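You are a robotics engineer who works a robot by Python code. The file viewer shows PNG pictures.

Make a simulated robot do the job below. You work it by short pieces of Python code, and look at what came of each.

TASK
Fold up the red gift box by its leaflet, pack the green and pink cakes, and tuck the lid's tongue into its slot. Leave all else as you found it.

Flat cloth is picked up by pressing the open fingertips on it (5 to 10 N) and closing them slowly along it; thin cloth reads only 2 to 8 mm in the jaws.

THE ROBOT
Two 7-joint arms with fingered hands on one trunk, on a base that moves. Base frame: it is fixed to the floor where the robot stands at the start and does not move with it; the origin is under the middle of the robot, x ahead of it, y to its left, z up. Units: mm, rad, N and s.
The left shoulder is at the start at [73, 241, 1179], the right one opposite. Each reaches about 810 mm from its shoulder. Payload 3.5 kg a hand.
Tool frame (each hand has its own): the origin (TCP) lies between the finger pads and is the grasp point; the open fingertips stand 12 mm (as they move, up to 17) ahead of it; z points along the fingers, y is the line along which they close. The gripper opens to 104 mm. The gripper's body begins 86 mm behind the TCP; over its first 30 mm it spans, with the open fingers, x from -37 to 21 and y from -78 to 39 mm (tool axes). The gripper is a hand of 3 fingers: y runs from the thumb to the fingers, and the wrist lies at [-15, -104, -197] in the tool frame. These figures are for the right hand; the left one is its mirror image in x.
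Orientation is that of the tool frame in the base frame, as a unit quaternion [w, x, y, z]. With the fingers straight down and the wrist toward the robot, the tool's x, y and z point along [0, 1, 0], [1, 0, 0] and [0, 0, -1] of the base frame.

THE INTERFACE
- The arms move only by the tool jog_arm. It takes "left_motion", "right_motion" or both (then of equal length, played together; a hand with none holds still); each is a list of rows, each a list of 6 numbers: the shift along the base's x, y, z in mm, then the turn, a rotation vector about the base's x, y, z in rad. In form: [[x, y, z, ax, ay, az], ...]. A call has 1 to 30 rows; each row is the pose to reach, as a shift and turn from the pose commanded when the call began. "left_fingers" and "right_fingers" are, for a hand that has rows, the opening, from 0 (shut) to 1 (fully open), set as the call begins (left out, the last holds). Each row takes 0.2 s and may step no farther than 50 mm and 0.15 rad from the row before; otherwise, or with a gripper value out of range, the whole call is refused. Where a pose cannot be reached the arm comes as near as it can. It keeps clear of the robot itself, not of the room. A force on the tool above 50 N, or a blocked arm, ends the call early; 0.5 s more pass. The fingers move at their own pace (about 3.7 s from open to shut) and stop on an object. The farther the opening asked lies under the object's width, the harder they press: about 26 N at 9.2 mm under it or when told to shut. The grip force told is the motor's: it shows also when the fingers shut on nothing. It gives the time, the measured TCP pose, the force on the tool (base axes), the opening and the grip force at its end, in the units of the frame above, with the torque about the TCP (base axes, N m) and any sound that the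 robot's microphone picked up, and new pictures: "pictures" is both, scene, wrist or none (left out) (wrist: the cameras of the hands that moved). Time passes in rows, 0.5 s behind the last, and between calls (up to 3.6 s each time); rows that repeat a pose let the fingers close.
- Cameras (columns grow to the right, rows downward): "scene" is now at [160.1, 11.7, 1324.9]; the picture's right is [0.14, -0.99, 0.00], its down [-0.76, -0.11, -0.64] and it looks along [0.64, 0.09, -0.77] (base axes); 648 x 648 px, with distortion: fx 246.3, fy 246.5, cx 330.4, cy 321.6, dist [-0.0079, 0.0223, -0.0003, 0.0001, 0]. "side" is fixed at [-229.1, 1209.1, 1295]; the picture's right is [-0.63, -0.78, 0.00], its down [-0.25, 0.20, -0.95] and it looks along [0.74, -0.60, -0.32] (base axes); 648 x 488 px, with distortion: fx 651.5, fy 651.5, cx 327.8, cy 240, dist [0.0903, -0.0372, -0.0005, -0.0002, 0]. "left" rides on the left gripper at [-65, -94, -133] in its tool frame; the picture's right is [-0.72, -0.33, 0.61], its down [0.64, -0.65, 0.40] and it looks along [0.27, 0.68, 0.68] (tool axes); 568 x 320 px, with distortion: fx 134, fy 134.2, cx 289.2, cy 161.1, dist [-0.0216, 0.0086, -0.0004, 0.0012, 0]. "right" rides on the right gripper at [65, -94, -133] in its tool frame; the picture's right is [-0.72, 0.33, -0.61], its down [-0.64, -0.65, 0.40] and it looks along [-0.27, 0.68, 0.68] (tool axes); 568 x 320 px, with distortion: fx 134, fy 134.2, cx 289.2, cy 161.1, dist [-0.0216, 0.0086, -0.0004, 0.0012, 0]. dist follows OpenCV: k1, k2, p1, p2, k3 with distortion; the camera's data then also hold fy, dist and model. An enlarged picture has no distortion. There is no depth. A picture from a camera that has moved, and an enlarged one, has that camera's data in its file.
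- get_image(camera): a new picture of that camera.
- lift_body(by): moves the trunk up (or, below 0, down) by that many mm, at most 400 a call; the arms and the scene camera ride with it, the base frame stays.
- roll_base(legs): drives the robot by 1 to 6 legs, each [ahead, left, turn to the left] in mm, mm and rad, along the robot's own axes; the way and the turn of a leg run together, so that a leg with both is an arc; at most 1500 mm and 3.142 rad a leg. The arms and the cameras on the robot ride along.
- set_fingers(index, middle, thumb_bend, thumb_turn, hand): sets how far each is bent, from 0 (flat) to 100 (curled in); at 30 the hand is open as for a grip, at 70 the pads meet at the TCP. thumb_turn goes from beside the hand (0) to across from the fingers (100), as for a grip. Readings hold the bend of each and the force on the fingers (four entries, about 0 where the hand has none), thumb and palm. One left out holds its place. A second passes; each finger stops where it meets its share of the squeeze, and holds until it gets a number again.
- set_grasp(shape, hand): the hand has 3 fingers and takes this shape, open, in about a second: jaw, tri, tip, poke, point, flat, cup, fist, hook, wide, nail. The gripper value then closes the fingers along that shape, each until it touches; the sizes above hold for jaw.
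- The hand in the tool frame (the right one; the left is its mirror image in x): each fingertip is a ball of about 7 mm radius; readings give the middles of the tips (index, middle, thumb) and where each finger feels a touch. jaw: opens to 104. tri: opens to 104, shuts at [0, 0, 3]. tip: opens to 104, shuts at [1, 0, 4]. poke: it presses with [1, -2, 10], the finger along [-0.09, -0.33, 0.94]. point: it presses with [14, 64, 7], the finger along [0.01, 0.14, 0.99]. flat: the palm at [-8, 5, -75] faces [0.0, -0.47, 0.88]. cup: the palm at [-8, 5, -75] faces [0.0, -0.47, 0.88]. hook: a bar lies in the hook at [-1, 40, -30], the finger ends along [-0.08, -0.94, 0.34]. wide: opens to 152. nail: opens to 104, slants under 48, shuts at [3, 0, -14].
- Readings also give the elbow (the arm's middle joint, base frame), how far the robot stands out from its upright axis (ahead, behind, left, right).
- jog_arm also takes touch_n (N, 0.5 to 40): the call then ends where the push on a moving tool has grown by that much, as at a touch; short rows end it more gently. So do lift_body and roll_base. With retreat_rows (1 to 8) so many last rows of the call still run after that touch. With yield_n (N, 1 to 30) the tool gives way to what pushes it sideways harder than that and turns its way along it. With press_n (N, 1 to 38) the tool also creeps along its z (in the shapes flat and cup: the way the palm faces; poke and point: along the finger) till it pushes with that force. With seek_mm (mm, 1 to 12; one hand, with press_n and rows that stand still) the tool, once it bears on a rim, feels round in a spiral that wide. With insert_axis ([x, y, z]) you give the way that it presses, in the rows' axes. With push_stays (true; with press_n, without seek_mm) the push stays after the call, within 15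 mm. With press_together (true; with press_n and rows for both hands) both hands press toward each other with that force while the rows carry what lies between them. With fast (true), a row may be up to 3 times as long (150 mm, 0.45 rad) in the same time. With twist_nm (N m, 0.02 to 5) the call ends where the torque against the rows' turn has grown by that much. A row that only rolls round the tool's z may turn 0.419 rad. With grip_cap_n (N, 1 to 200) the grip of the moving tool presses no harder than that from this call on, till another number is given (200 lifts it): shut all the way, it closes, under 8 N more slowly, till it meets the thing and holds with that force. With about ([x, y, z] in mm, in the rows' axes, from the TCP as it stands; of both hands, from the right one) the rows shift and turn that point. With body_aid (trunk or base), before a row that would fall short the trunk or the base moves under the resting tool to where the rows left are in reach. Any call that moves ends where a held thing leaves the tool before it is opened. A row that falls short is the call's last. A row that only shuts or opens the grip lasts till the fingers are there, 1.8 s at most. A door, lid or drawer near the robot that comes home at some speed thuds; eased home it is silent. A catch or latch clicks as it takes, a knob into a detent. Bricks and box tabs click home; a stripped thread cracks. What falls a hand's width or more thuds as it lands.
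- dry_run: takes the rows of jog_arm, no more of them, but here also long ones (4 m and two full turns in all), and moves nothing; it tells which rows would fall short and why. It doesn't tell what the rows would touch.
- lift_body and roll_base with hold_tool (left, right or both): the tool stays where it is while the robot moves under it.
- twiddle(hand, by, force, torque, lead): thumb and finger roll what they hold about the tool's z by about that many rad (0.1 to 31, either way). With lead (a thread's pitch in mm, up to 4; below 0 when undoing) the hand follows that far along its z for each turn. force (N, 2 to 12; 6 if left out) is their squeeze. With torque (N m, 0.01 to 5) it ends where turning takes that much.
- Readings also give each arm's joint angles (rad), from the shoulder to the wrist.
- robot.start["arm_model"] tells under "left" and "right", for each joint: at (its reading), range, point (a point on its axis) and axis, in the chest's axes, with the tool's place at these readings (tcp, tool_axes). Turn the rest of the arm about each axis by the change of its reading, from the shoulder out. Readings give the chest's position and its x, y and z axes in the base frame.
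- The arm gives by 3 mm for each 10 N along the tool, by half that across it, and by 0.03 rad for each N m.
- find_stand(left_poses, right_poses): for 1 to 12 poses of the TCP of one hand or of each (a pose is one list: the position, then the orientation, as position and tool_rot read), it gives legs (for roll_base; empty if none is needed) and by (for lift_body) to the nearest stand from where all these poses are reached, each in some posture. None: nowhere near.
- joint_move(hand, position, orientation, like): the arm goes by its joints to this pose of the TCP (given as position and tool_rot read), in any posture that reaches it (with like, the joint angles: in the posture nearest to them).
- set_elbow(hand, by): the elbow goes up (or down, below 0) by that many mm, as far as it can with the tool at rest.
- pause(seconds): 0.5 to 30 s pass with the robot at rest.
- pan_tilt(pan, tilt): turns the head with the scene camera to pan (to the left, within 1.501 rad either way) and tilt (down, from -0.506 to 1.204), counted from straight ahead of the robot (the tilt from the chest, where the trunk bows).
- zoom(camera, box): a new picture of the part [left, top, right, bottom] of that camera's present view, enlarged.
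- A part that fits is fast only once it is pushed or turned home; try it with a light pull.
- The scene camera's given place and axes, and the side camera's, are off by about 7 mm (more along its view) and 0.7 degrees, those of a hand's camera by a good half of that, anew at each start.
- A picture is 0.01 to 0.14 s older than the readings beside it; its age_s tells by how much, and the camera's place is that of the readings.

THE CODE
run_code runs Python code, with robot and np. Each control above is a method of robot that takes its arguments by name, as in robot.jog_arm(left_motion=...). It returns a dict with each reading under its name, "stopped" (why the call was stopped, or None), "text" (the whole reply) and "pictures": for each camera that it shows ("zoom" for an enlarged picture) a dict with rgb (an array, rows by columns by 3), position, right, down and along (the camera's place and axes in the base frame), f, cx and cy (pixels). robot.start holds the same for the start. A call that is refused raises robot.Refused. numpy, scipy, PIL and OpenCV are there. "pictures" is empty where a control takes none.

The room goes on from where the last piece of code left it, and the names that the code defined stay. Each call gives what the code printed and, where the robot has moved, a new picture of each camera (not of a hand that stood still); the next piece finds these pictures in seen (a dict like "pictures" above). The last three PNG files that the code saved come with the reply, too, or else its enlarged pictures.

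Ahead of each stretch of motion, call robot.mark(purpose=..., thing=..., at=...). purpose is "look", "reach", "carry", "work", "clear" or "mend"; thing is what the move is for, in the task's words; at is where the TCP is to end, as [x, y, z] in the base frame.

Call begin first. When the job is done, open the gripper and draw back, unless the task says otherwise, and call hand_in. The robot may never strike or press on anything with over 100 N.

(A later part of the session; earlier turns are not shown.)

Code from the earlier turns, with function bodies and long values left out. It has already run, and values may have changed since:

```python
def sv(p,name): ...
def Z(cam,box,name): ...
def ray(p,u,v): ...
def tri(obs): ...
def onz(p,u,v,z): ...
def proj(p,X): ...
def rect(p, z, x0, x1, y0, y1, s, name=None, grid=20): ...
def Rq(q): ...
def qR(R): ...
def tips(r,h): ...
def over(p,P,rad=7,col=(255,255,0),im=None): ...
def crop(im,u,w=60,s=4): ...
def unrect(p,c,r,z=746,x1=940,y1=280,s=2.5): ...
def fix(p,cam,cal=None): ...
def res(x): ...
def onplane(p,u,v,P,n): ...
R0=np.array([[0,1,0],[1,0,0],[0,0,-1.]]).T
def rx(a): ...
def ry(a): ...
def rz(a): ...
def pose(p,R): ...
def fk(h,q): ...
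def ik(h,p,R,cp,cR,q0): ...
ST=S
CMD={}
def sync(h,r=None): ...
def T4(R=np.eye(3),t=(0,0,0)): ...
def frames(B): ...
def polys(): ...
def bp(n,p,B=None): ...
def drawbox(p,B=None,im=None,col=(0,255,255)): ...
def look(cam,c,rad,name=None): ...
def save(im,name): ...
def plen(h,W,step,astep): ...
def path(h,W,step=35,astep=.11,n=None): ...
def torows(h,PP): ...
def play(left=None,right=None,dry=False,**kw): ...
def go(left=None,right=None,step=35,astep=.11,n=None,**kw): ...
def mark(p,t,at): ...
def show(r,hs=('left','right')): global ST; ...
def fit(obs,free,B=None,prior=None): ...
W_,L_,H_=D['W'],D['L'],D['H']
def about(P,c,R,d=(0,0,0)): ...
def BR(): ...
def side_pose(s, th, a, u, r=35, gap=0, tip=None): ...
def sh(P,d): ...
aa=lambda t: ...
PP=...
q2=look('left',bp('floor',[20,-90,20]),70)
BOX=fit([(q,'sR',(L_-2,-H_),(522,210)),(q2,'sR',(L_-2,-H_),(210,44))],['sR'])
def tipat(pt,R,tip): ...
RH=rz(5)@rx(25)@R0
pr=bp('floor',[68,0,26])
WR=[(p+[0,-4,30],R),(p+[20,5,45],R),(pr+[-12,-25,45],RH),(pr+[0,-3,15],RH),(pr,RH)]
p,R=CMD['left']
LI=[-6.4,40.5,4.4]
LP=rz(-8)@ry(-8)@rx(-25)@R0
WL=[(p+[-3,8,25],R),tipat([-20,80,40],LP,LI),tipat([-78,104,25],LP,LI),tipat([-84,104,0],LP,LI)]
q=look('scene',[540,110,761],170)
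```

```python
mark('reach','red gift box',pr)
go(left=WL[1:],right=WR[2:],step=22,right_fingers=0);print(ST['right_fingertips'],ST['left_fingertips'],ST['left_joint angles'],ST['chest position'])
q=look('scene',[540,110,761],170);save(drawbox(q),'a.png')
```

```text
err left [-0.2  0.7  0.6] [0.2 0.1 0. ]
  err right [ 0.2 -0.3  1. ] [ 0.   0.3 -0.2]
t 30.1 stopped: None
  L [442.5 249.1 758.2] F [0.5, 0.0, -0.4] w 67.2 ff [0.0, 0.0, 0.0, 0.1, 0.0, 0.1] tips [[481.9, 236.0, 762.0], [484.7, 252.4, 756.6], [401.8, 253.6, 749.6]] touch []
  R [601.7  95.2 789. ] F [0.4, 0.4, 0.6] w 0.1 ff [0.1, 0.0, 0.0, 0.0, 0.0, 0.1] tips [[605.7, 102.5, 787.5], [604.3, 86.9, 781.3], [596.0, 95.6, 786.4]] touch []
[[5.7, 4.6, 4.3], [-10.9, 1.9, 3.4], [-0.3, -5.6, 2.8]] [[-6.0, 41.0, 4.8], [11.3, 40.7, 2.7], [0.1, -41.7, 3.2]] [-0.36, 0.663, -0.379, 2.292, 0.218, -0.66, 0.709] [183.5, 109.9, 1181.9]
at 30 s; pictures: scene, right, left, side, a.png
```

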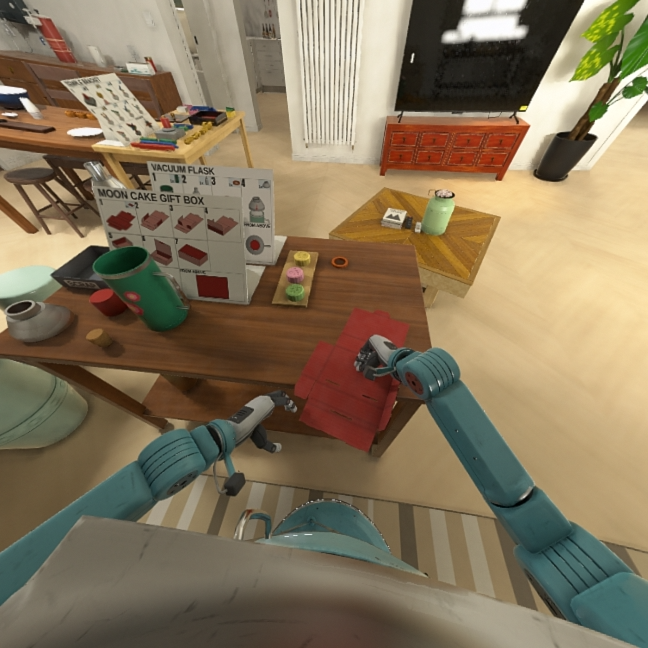

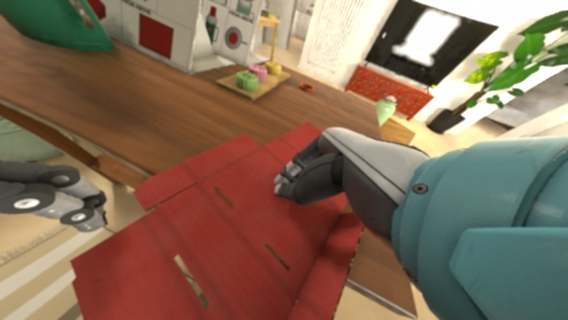

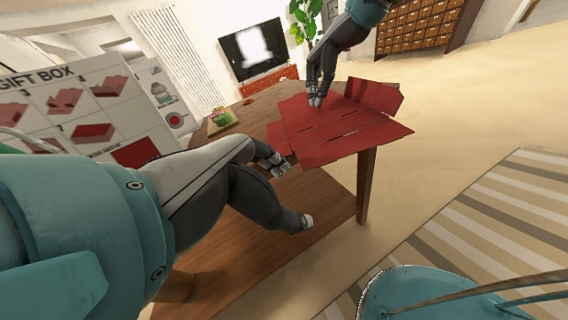

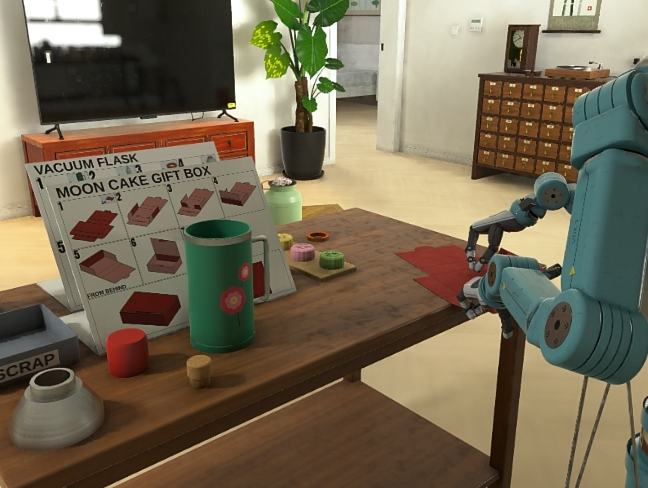

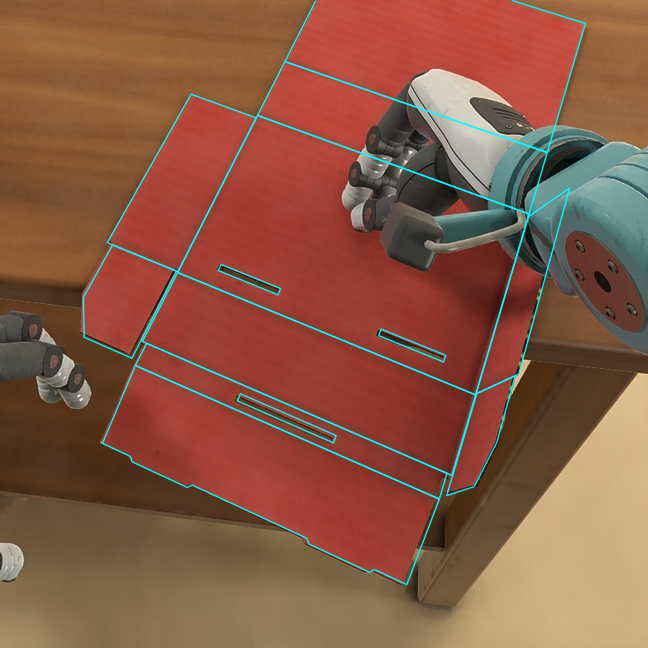

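```python
p,R=CMD['right']
WR=[(p+[0,0,-z],R) for z in(4,8,10.5,12)]
WL=[tipat([-84,v,-1.5],LP,LI) for v in(100,97,95,93)]
mark('reach','red gift box',WL[-1][0]);play(left=WL,right=WR)
if 1<ST['right_force'][2]<7:
    c=np.array([604,87,762.]);t0=bp('floor',[-84,90.5,-1.5])
    PP=[(c+rz(24*s)@(t0-c)-rz(12*s)@LP@np.array(LI),rz(12*s)@LP) for s in (1-np.cos(np.linspace(0,np.pi,11)[1:]))/2]
    mark('work','red gift box',PP[-1][0]);play(left=PP)
q=look('scene',[560,100,761],180);save(q['rgb'],'a.png')
```

```text
err left [0.  0.2 1.1] [0.2 0.1 0. ]
  err right [0.8 1.7 1.6] [ 0.  -0.  -0.3]
t 31.2 stopped: None
  L [439.9 237.9 757.2] F [1.1, 0.3, -0.1] w 67.2 ff [0.1, 0.0, 0.1, 0.0, 0.0, 0.0] tips [[479.3, 224.8, 761.0], [482.1, 241.2, 755.6], [399.2, 242.4, 748.6]] touch []
  R [602.3  97.2 777.6] F [1.2, -0.8, 3.6] w 0.1 ff [0.0, 4.2, 0.1, 0.0, 0.0, 0.1] tips [[606.3, 104.5, 776.1], [604.9, 88.9, 769.9], [596.6, 97.6, 774.9]] touch [None, [601.6, 88.6, 764.6], None]
  err left [ 6.7 15.6  0.5] [ 0.2  0.2 -2.2]
t 33.2 stopped: None left hand out of reach, approached as far as the arm can=row 8 (row 8: the arm would meet the robot's body; short by 8.0 mm and 0.017 rad)
  !! left hand out of reach, approached as far as the arm can: row 8 (row 8: the arm would meet the robot's body; short by 8.0 mm and 0.017 rad)
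  L [399.9 179.7 756.6] F [-0.2, 1.0, 0.9] w 69.9 ff [1.0, 0.0, 0.0, 0.0, 0.0, 0.1] tips [[441.0, 174.4, 760.3], [440.9, 190.1, 755.0], [359.0, 177.2, 748.0]] touch [[442.2, 167.7, 760.9], None, None]
  R [602.2  96.8 777.1] F [0.2, -0.1, 2.9] w 0.1 ff [0.0, 3.8, 0.0, 0.1, 0.0, 0.1] tips [[605.0, 104.9, 775.6], [603.9, 88.0, 769.9], [594.9, 96.9, 774.6]] touch [None, [601.4, 88.4, 764.8], None]
at 33 s; pictures: scene, right, left, side, a.png
```

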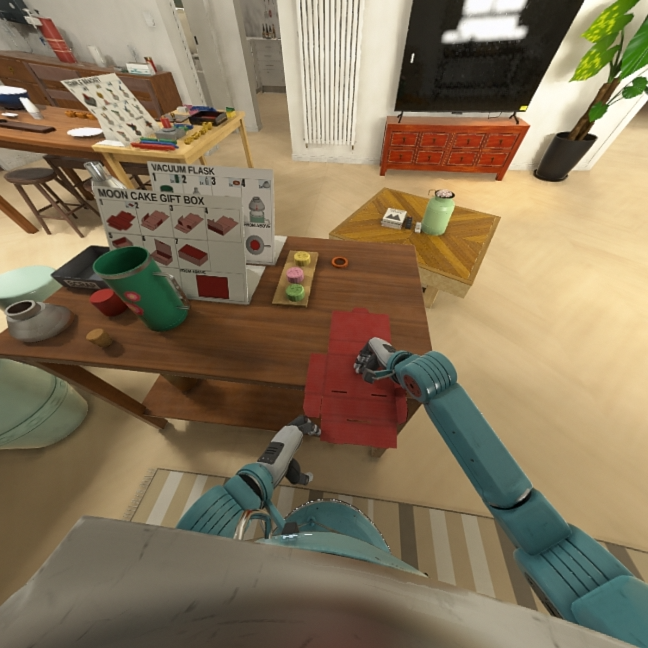

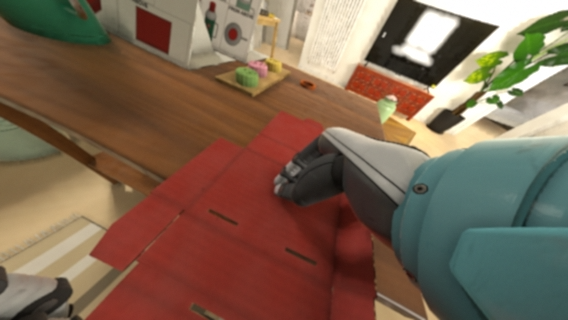

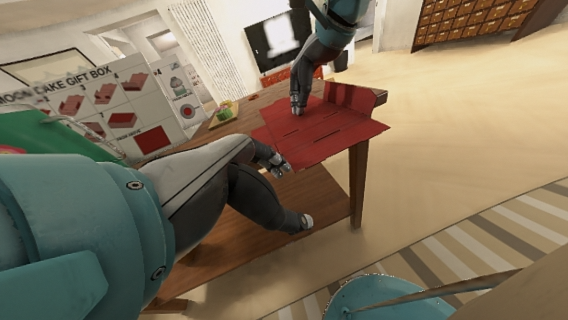

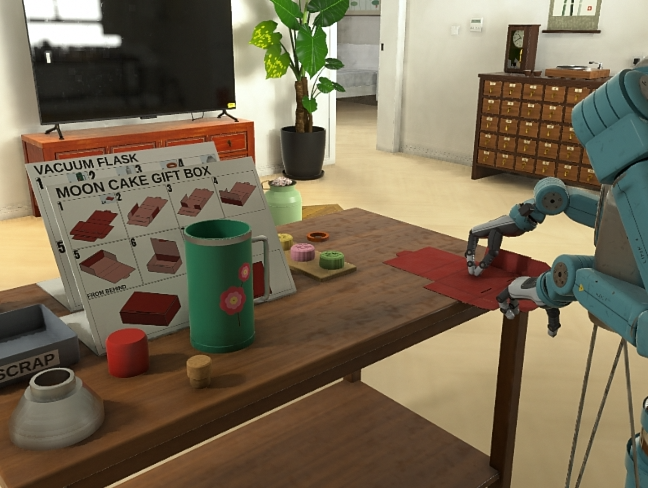

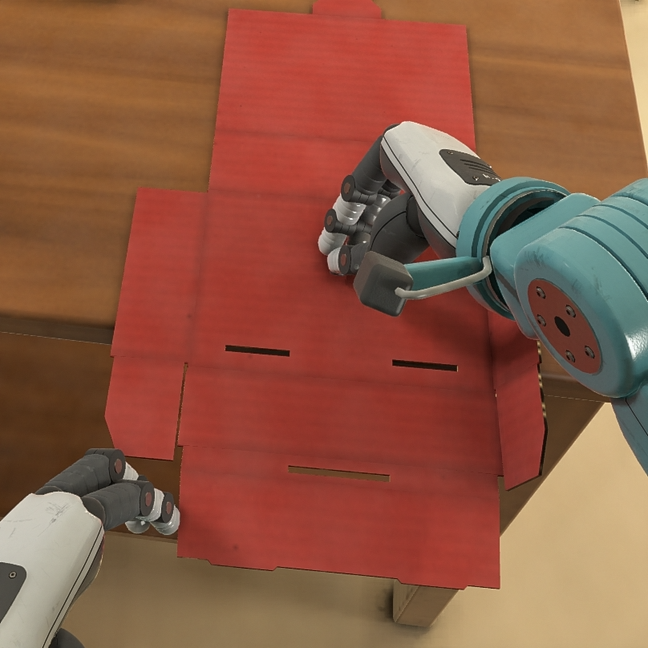

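```python
print([l for l in ST['text'].split('\n')][-3:])
BOX=fit([(q,'sL',(L_-2,H_),(137,187)),(q,'b2',(110.5,-W_),(466,25)),(q,'b2',(110.5,W_),(228,9)),(q,'floor',(12.3,66),(225,348)),(q,'floor',(12.3,-66),(458,368)),(q,'sL',(.5,H_),(111,355)),(q,'f3',(-42.8,81),(177,557)),(q,'f3',(-42.8,-81),(500,587))],['x','y','yaw'])
edge=lambda y:541-(y-248)*12/348
for v in (131.5,120,86): X=bp('floor',[0,v,0]);print(X,edge(X[1])-X[0])
rect(q,761,480,600,130,280,5,'a.png',10)
print(ST['left_joint angles'],ST['left_elbow'])
```

```text
['chest position: [183.2, 109.9, 1181.9]', 'chest axes: [[0.989, 0.0019, -0.1478], [-0.0019, 1.0, 0.0], [0.1478, 0.0003, 0.989]]', 'head pan, tilt: [0.141, 0.873]']
{'x': 529.8, 'y': 89.3, 'yaw': 3.4} res [-0.1  0.1  0.5 -0.6  0.1 -0.9  0.2 -0.4  0.1 -0.3 -1.3  1.2 -0.2 -0.4
  0.7  0.5]
[521.91725799 220.59061751 762.        ] 20.0278931316293
[522.60587204 209.11125295 762.        ] 19.735119241902908
[524.64177444 175.17226208 762.        ] 18.869526872276992
[-0.567, 0.243, -0.473, 2.323, -0.244, -0.707, 0.707] [25.3, 412.6, 936.8]
at 33 s; pictures: a.png
```

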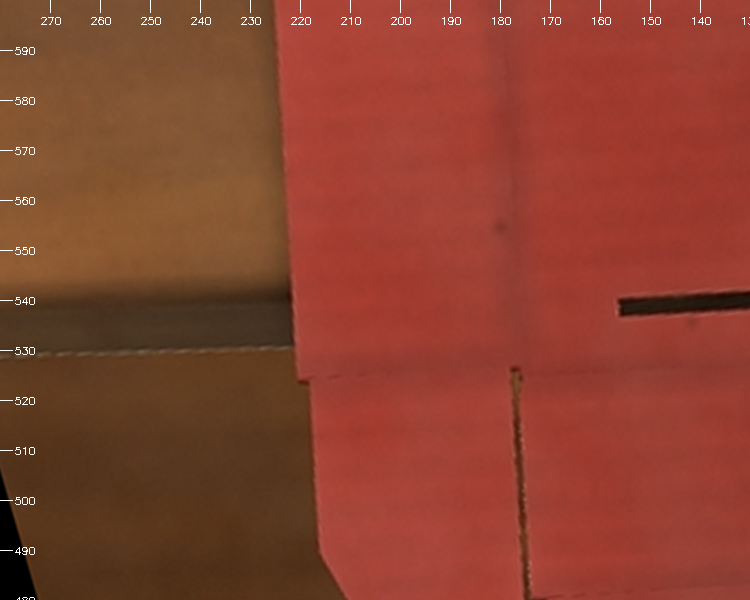

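```python
def yawed(P,tip,ang):
    c=P[0]+P[1]@np.array(tip);return about(P,c,rz(ang))
print(CMD['left'][0])
robot_cmd_probe=robot.dry_run(left_motion=[[20,40,0,0,0,0]])['text'];print(robot_cmd_probe,tips(ST,'left'))
```

```text
[393.23641676 164.05166672 756.13400076]
every row is in reach
left fingertips at the last pose, as now bent (base frame): [[460.0, 212.0, 760.0], [461.0, 229.0, 755.0], [378.0, 216.0, 748.0]] [[440.96010456 174.41725786 760.26339313]
 [440.90627674 190.06879496 755.03687526]
 [359.04853493 177.22011098 747.9890795 ]]
at 33 s; pictures: scene, side
```

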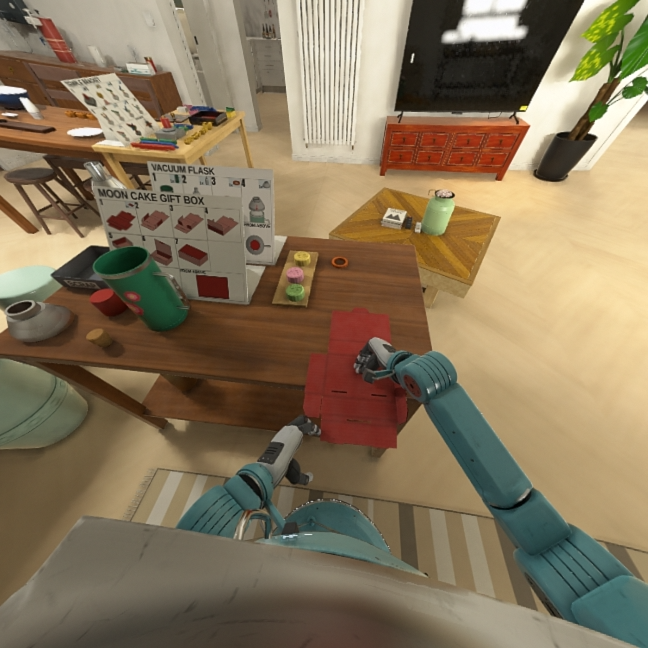

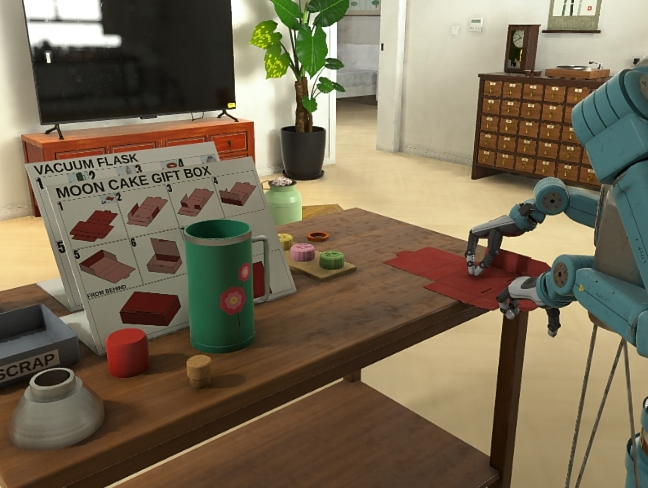

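```python
sync('left')
A0=yawed(side_pose(1,0,55,1),LI,12)
WL=[tipat([-84,125,-3],BR()@rx(-35)@R0,LI),tipat([-60,153,-10],BR()@rz(5)@rx(-46)@R0,LI),sh(A0,[-22,18,-4]),sh(A0,[-6,8,-4]),sh(A0,[-1,2,-4]),sh(A0,[0,0,-3])]
PL_=path('left',WL[:3],18)+WL[3:]
p,R=CMD['right'];PR_=[(p+[0,0,-min(4.5,1.2*(i+1))],R) for i in range(len(PL_))]
play(left=PL_,right=PR_,dry=True)
mark('reach','red gift box',WL[-1][0]);play(left=PL_,right=PR_)
q=look('scene',[540,140,761],130);save(drawbox(q),'a.png')
```

```text
every row is in reach
left fingertips at the last pose, as now bent (base frame): [[523.0, 217.0, 744.0], [520.0, 228.0, 731.0], [442.0, 199.0, 740.0]]
right fingertips at the last pose, as now bent (base frame): [[604.0, 103.0, 770.0], [603.0, 87.0, 765.0], [595.0, 96.0, 769.0]]
  err left [-0.9 -1.1  0. ] [-0.3  0.   0.1]
  err right [ 1.2 -1.2  4.5] [ 0.1 -0.1 -0.3]
t 35.6 stopped: None
  L [481.2 213.  742. ] F [-0.8, -0.5, -0.2] w 67.7 ff [0.0, 0.0, 0.0, 0.0, 0.0, 0.1] tips [[522.0, 218.3, 744.4], [519.3, 228.0, 731.1], [441.7, 199.3, 740.1]] touch []
  R [602.7  94.3 776. ] F [1.4, 1.3, 8.7] w 0.1 ff [0.0, 9.8, 0.0, 0.1, 0.0, 0.0] tips [[605.5, 102.4, 774.5], [603.4, 85.2, 770.5], [595.4, 94.4, 773.5]] touch [None, [599.8, 84.8, 763.0], None]
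at 36 s; pictures: scene, left, side, a.png
```

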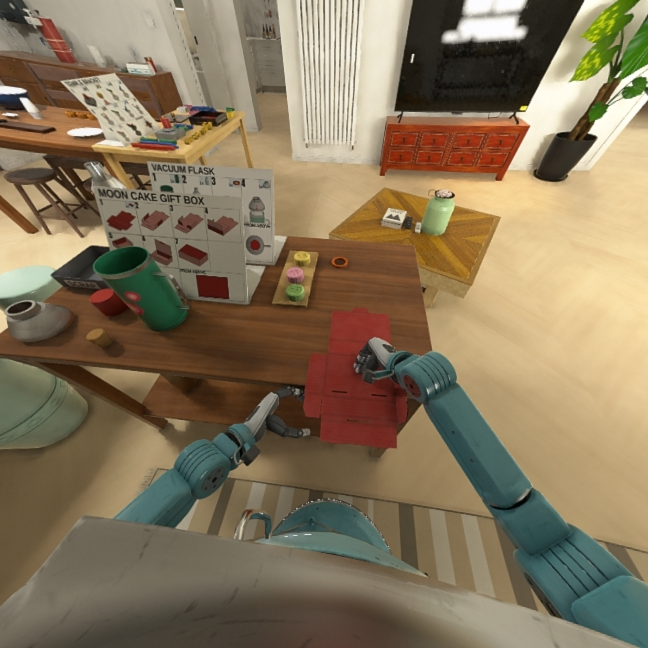

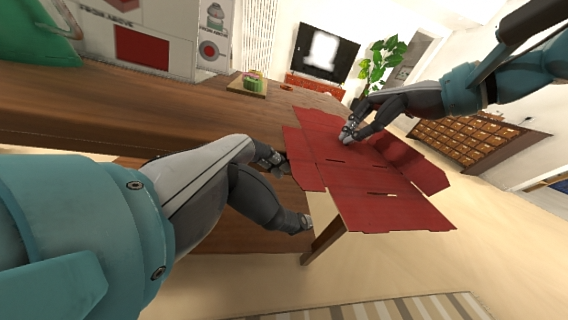

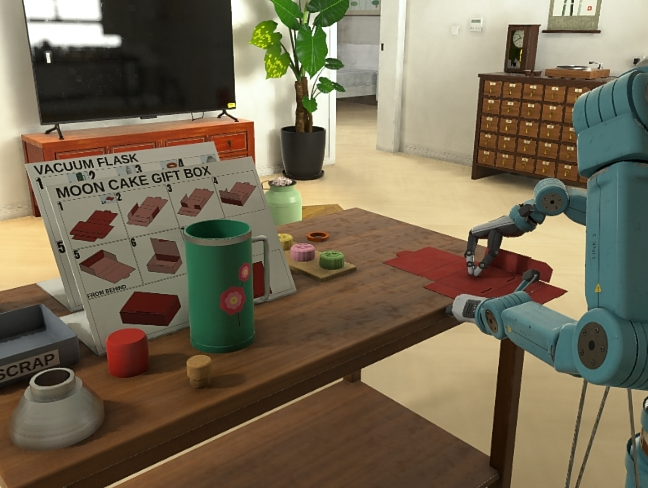

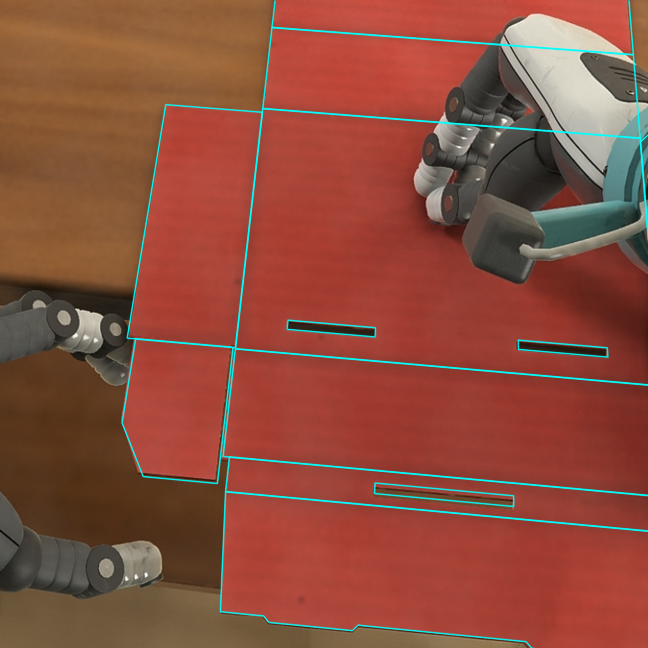

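```python
seq=((0,55,1,12),(8,55,1,12),(17,55,2,11),(28,54,4,9),(42,52,7,6),(57,48,10,3),(73,43,12,0),(89,38,14,0),(104,33,15,0),(118,29,16,0),(130,25,16,0),(138,23,16,0),(142,22,16,0),(142,22,16,0),(130,22,14,0),(112,21,11,0),(95,20,5,0),(80,19,-4,0),(64,18,-18,0))
PP=[yawed(side_pose(1,t,a,u,r=35 if t<50 else 37),LI,yw) for t,a,u,yw in seq]
play(left=PP,dry=True)
mark('work','red gift box',PP[12][0]);play(left=PP)
BOX['sL']=72
q=look('scene',[560,100,761],150);save(drawbox(q),'a.png')
q2=look('right',bp('floor',[20,90,20]),70);save(drawbox(q2),'b.png')
```

```text
every row is in reach
left fingertips at the last pose, as now bent (base frame): [[505.0, 200.0, 791.0], [504.0, 217.0, 787.0], [422.0, 201.0, 790.0]]
  err left [ 0.4 -0.6 -0.7] [-0.1 -0.4  0.1]
t 39.9 stopped: None
  L [464.6 205.2 792.6] F [0.5, -0.3, 0.1] w 67.6 ff [0.1, 0.0, 0.0, 0.1, 0.0, 0.0] tips [[505.4, 201.0, 790.9], [504.7, 217.6, 786.8], [423.1, 201.8, 789.3]] touch []
  R [602.7  94.2 775.9] F [1.3, 0.0, 8.7] w 0.1 ff [0.0, 10.2, 0.0, 0.0, 0.0, 0.1] tips [[605.5, 102.3, 774.4], [603.4, 85.1, 770.4], [595.4, 94.3, 773.3]] touch [None, [600.7, 84.1, 763.2], None]
at 40 s; pictures: scene, left, side, a.png, b.png
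```

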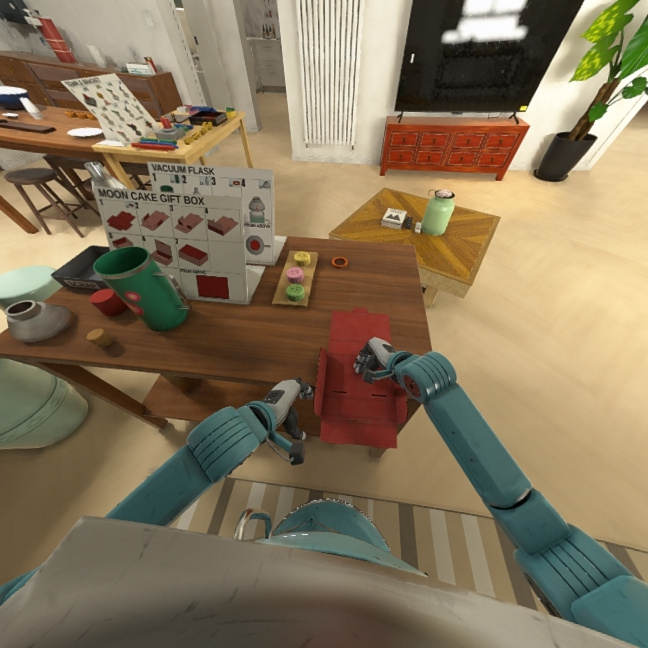

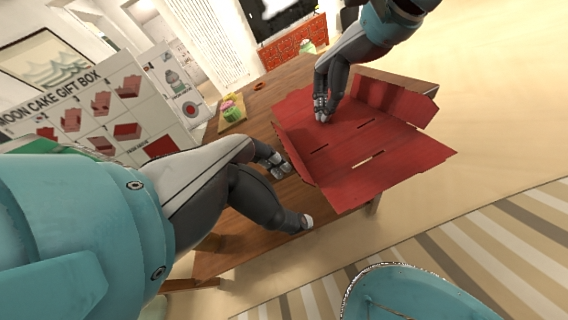

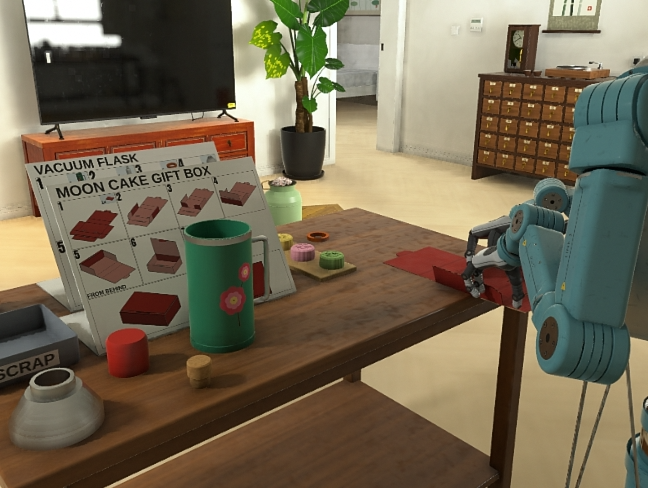

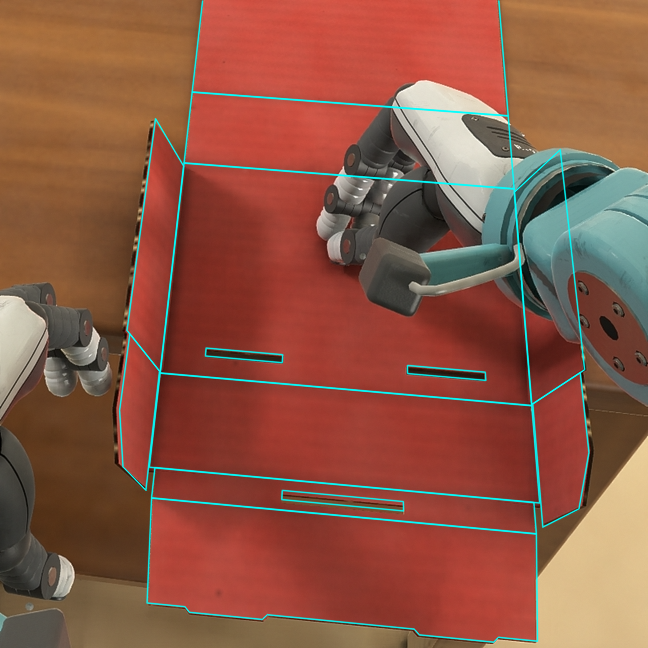

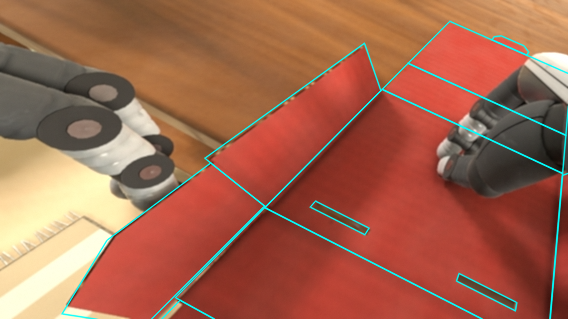

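```python
def ear_pose(s,phi,pitch,T,sw=76,r=32,hh=25,roll=14,gap=0,yaw=0):
    n='L' if s>0 else 'R';B=dict(BOX,**{'s'+n:sw,'e'+n:phi});F=frames(B)['e'+n]
    R=BR()@rz(yaw)@rx(-s*roll)@ry(-pitch)@R0
    loc=np.array(T)@R.T@F[:3,:3]      # tip offsets in the ear's frame
    w=np.exp((loc[:,2]-loc[:,2].max())/4);w/=w.sum();m=w@loc
    t=np.array([-r-m[0],s*hh-m[1],-(10.5+gap)-loc[:,2].max()])
    return ((F@np.r_[t,1])[:3],R)
TLf=[[-6,41,4.5],[11,41,4]]
seq=((0,2,4),(10,3,0),(25,5,0),(42,7,0),(60,10,0),(78,13,0),(95,16,0),(111,18,0),(125,20,0),(135,20,0),(140,20,0),(140,20,0),(125,19,0),(103,17,0),(82,15,0),(62,13,2))
PP=[ear_pose(1,f,pt,TLf,gap=g,sw=72 if f==0 else 76) for f,pt,g in seq]
print(np.array([p for p,_ in PP]).round(0).tolist())
t=robot.dry_run(left_motion=torows('left',PP))['text'];print(t)
if 'every row' in t:
    mark('work','red gift box',PP[10][0]);play(left=PP)
BOX['eL']=72
q=look('scene',[560,100,761],150);save(drawbox(q),'a.png')
q2=look('right',bp('floor',[0,70,20]),60);save(drawbox(q2),'b.png')
```

```text
[[450.0, 199.0, 783.0], [450.0, 188.0, 786.0], [450.0, 179.0, 787.0], [453.0, 170.0, 788.0], [459.0, 160.0, 788.0], [468.0, 150.0, 788.0], [478.0, 141.0, 788.0], [488.0, 137.0, 788.0], [497.0, 136.0, 787.0], [502.0, 138.0, 786.0], [505.0, 140.0, 786.0], [505.0, 140.0, 786.0], [496.0, 137.0, 787.0], [483.0, 138.0, 788.0], [470.0, 148.0, 787.0], [458.0, 159.0, 786.0]]
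left hand would fall short: row 5, 6, 7, 8, 9, 14, 15, 16 (row 5: the arm would meet the robot's body; short by 8.0 mm and 0.035 rad; the last pose is in reach with the trunk moved by 50.0 mm; with body_aid the robot looks for a place from which the rows are in reach)
left fingertips at the last pose, as now bent (base frame): [[498.0, 156.0, 792.0], [497.0, 173.0, 789.0], [418.0, 153.0, 773.0]]
at 40 s; pictures: scene, side, a.png, b.png
```

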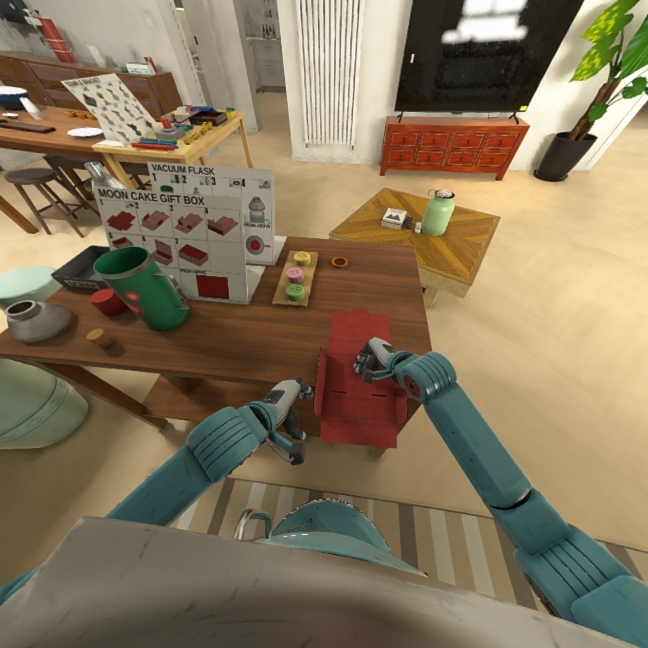

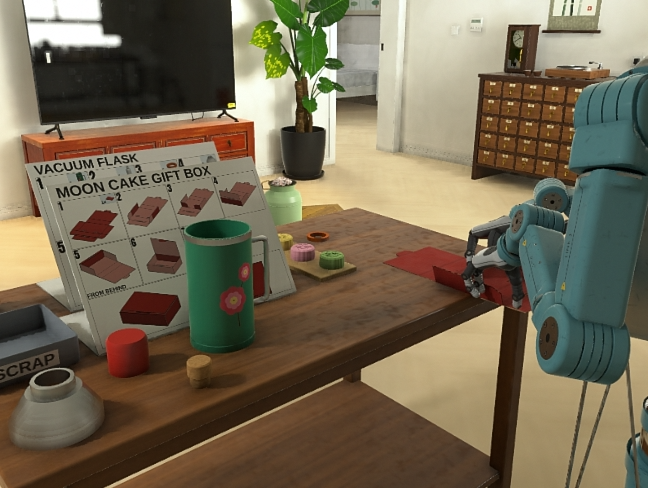

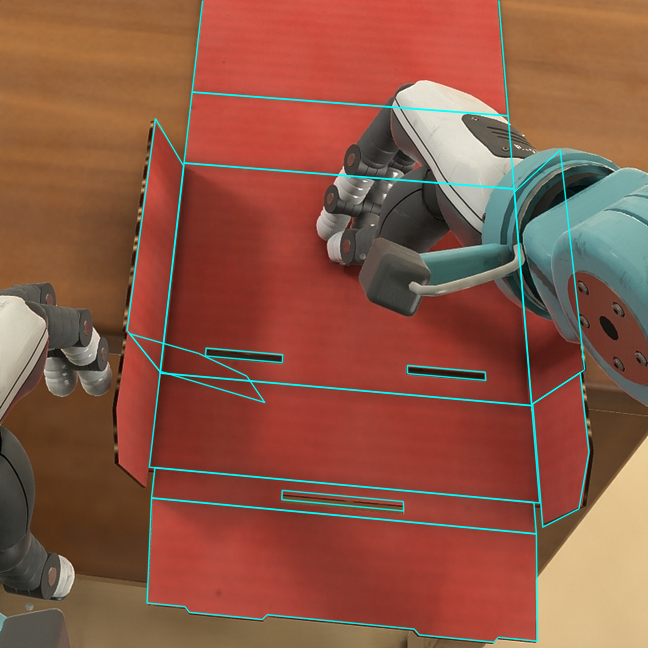

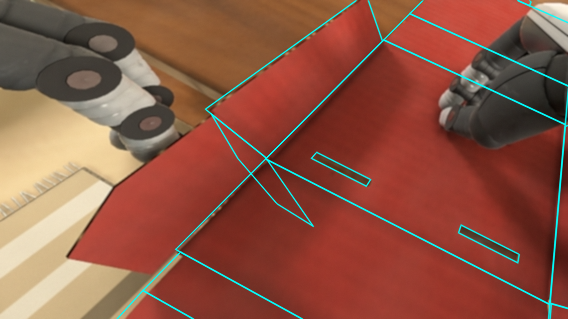

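```python
def ear_pose(s,phi,pitch,T,sw=76,r=32,hh=27,roll=13,gap=0,yaw=0):
    n='L' if s>0 else 'R';B=dict(BOX,**{'s'+n:sw,'e'+n:phi});F=frames(B)['e'+n]
    R=BR()@rx(-s*roll)@ry(-pitch)@rz(-s*yaw)@R0
    loc=np.array(T)@R.T@F[:3,:3]
    w=np.exp((loc[:,2]-loc[:,2].max())/4);w/=w.sum();m=w@loc
    t=np.array([-r-m[0],s*hh-m[1],-(11.5+gap)-loc[:,2].max()])
    return ((F@np.r_[t,1])[:3],R)
seqE=((0,2,3,5),(10,3,0,10),(25,4,0,16),(42,5,0,22),(60,6,0,28),(78,7,0,32),(95,8,0,34),(111,8,0,35),(125,8,0,35),(135,8,0,35),(140,8,0,35),(140,8,0,35),(125,8,0,35),(103,7,0,35),(82,6,0,35),(62,5,2,35))
PP=[ear_pose(1,f,pt,TLf,gap=g,sw=72 if f==0 else 76,yaw=yw) for f,pt,g,yw in seqE]
def inbox(X): return (np.linalg.inv(frames(BOX)['floor'])@np.r_[X,1])[:3]
print([inbox(p+R@[0,-42,3]).round(0).tolist() for p,R in PP])
t=robot.dry_run(left_motion=torows('left',PP))['text'];print(t)
if 'every row' in t and min(inbox(p+R@[0,-42,3])[2] for p,R in PP[5:-1])>12:
    mark('work','red gift box',PP[10][0]);play(left=PP)
q=look('scene',[560,100,761],150);save(drawbox(q),'a.png')
q2=look('right',bp('floor',[0,70,20]),60);save(drawbox(q2),'b.png')
```

```text
[[-114.0, 121.0, 17.0], [-114.0, 118.0, 18.0], [-112.0, 117.0, 17.0], [-107.0, 114.0, 16.0], [-100.0, 107.0, 17.0], [-93.0, 100.0, 17.0], [-83.0, 96.0, 16.0], [-73.0, 96.0, 17.0], [-64.0, 97.0, 16.0], [-59.0, 99.0, 16.0], [-56.0, 100.0, 16.0], [-56.0, 100.0, 16.0], [-64.0, 97.0, 16.0], [-77.0, 97.0, 18.0], [-89.0, 102.0, 18.0], [-98.0, 114.0, 17.0]]
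every row is in reach
left fingertips at the last pose, as now bent (base frame): [[491.0, 150.0, 795.0], [501.0, 164.0, 794.0], [425.0, 196.0, 778.0]]
  err left [-0.8 -1.1  0.8] [-0.2 -0.4  0.2]
t 43.6 stopped: None
  L [460.1 175.8 790.8] F [0.5, -0.2, -0.5] w 68.2 ff [0.0, 0.2, 0.1, 0.1, 0.0, 0.0] tips [[491.8, 150.0, 797.3], [501.6, 163.7, 794.7], [425.2, 195.6, 779.1]] touch []
  R [602.7  94.9 774.9] F [2.3, -0.8, 8.7] w 0.1 ff [0.1, 10.1, 0.0, 0.0, 0.0, 0.0] tips [[605.5, 103.0, 773.4], [603.4, 85.8, 769.4], [595.4, 95.0, 772.3]] touch [None, [600.2, 84.4, 762.3], None]
at 44 s; pictures: scene, left, side, a.png, b.png
```

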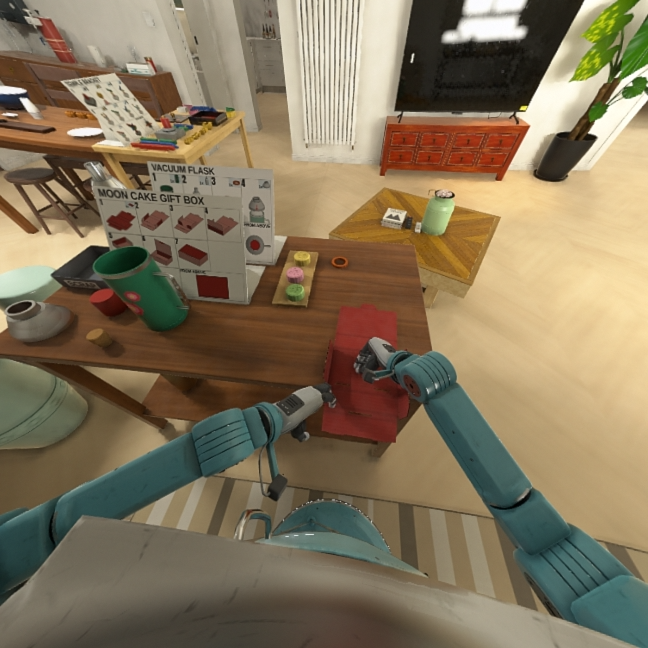

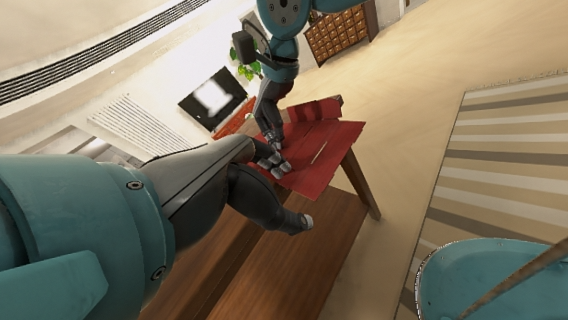

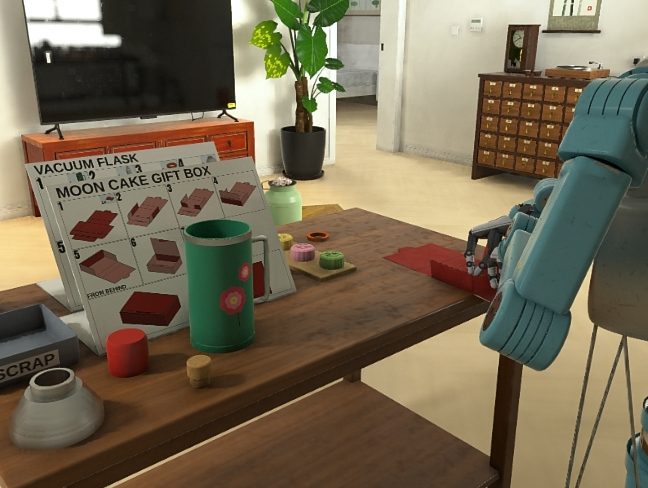

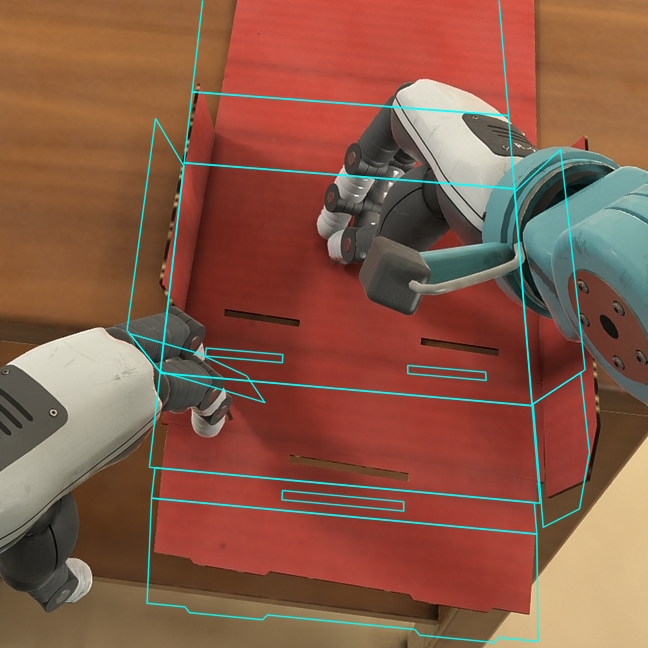

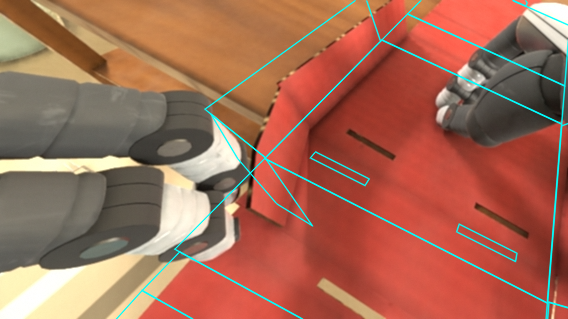

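```python
BOX=fit([(q,'floor',(12.3,66),(224,313)),(q,'floor',(12.3,-66),(498,352)),(q,'f3',(-42.8,81),(154,552)),(q,'f3',(-42.8,-81),(529,613)),(q,'f2',(-6.8,26.7),(290,459)),(q,'sL',(L_-2,H_),(199,86)),(q,'sL',(.5,H_),(164,286)),(q,'sR',(L_-2,-H_),(584,135)),(q2,'eL',(-55,1),(279,226)),(q2,'sL',(.5,H_),(281,84))],['x','y','yaw','sL','sR','eL','f1'],dict(BOX,eL=40))
q=look('scene',bp('floor',[0,70,20]),70);save(np.hstack([q['rgb'],drawbox(q)]),'a.png')
q2=look('right',bp('floor',[0,70,20]),40);save(np.vstack([q2['rgb'],drawbox(q2)]),'b.png')
q3=look('side',bp('floor',[20,70,20]),90);save(np.vstack([q3['rgb'],drawbox(q3)]),'c.png')
```

```text
{'x': 547.1, 'y': 84.3, 'yaw': -0.2, 'sL': 82.6, 'sR': 71.8, 'eL': 36.1, 'f1': -6.2} res [-0.3 -0.7  0.  -0.5 -0.3  0.4 -0.1  0.5 -0.2 -1.2  1.4 -1.8  0.1 -1.
  0.3 -0.9  0.5  2.7 -2.4 -0.1]
at 44 s; pictures: a.png, b.png, c.png
```

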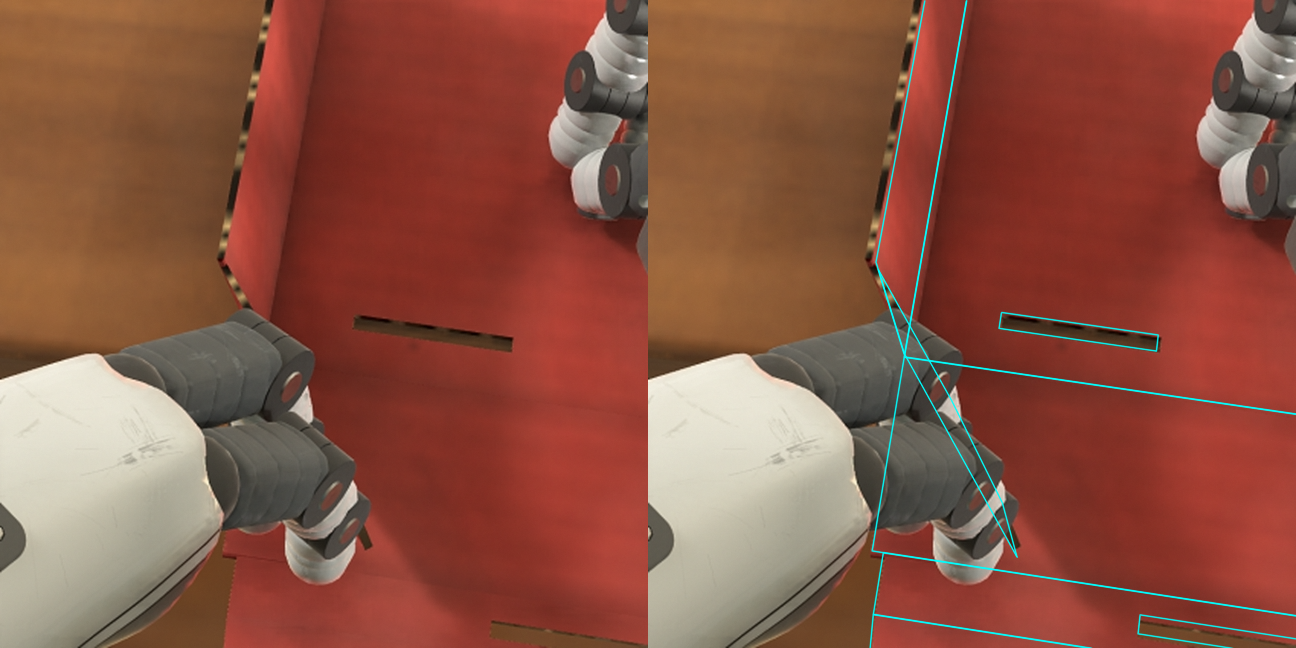

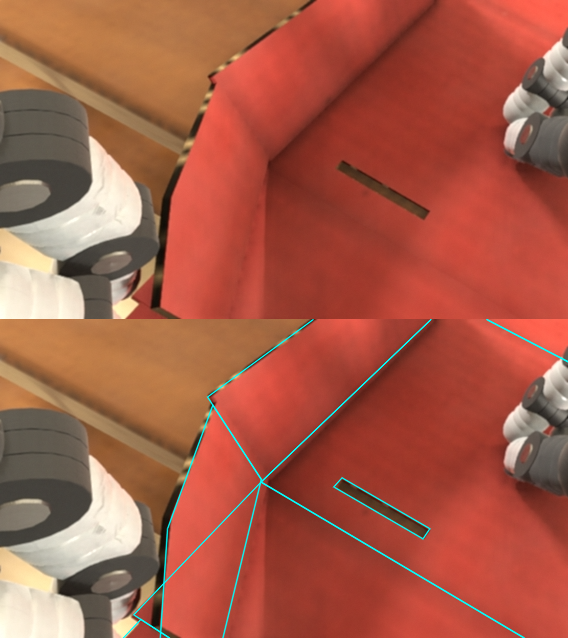

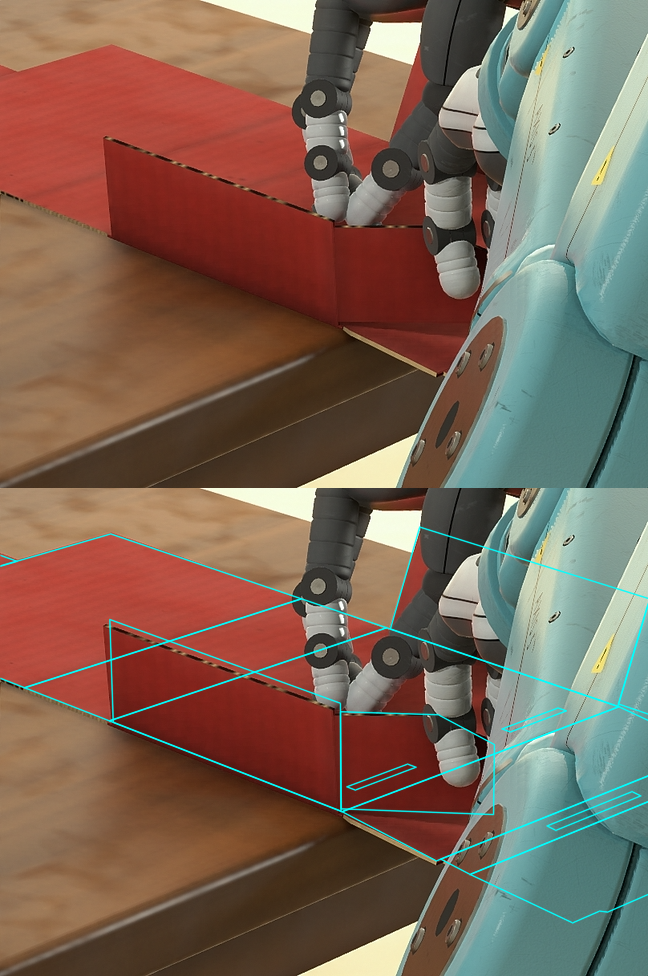

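```python
def ear2(s,phi,T,R,sw=84,r=44,hh=13,gap=0):
    n='L' if s>0 else 'R';B=dict(BOX,**{'s'+n:sw,'e'+n:phi});F=frames(B)['e'+n]
    loc=np.array(T)@R.T@F[:3,:3]
    w=np.exp((loc[:,2]-loc[:,2].max())/4);w/=w.sum();m=w@loc
    t=np.array([-r-m[0],s*hh-m[1],-(10.5+gap)-loc[:,2].max()])
    return ((F@np.r_[t,1])[:3],R)
RE=BR()@rz(-58)@ry(-18)@R0
P0=ear2(1,36,TLf,RE,gap=4,hh=15)
PP=path('left',[P0],12,.1)+[ear2(1,f,TLf,RE) for f in(42,52,63,74,82)]
print([inbox(p+R@[0,-42,3]).round(0).tolist() for p,R in PP])
def ok(left=None,right=None):
    a={h+'_motion':torows(h,PP) for h,PP in(('left',left),('right',right)) if PP}
    t=robot.dry_run(**a)['text'].split('\n')
    if 'every row' not in t[0]: print('DRY:',t)
    return 'every row' in t[0]
if ok(left=PP):
    mark('work','red gift box',PP[-1][0]);play(left=PP)
BOX['eL']=82
q=look('scene',[570,100,761],130);save(drawbox(q),'a.png')
q2=look('right',bp('floor',[0,70,20]),50);save(drawbox(q2),'b.png')
```

```text
[[-116.0, 118.0, 12.0], [-110.0, 124.0, 6.0], [-103.0, 130.0, 1.0], [-96.0, 135.0, -3.0], [-89.0, 140.0, -8.0], [-86.0, 131.0, -9.0], [-84.0, 124.0, -9.0], [-79.0, 116.0, -8.0], [-73.0, 111.0, -8.0], [-67.0, 108.0, -7.0]]
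  err left [-1.1 -1.6  0.8] [-0.2  0.  -0.1]
t 46.3 stopped: None
  L [499.7 157.5 771.3] F [0.4, 0.6, -0.3] w 67.5 ff [0.1, 0.3, 0.1, 0.1, 0.0, 0.0] tips [[515.3, 120.5, 781.4], [530.2, 128.8, 780.5], [479.4, 190.4, 755.3]] touch []
  R [602.7  95.  774.8] F [1.9, -1.1, 8.4] w 0.1 ff [0.1, 10.0, 0.1, 0.0, 0.1, 0.1] tips [[605.5, 103.1, 773.3], [603.4, 85.9, 769.3], [595.4, 95.1, 772.2]] touch [None, [600.9, 85.0, 762.7], None]
at 46 s; pictures: scene, left, side, a.png, b.png
```

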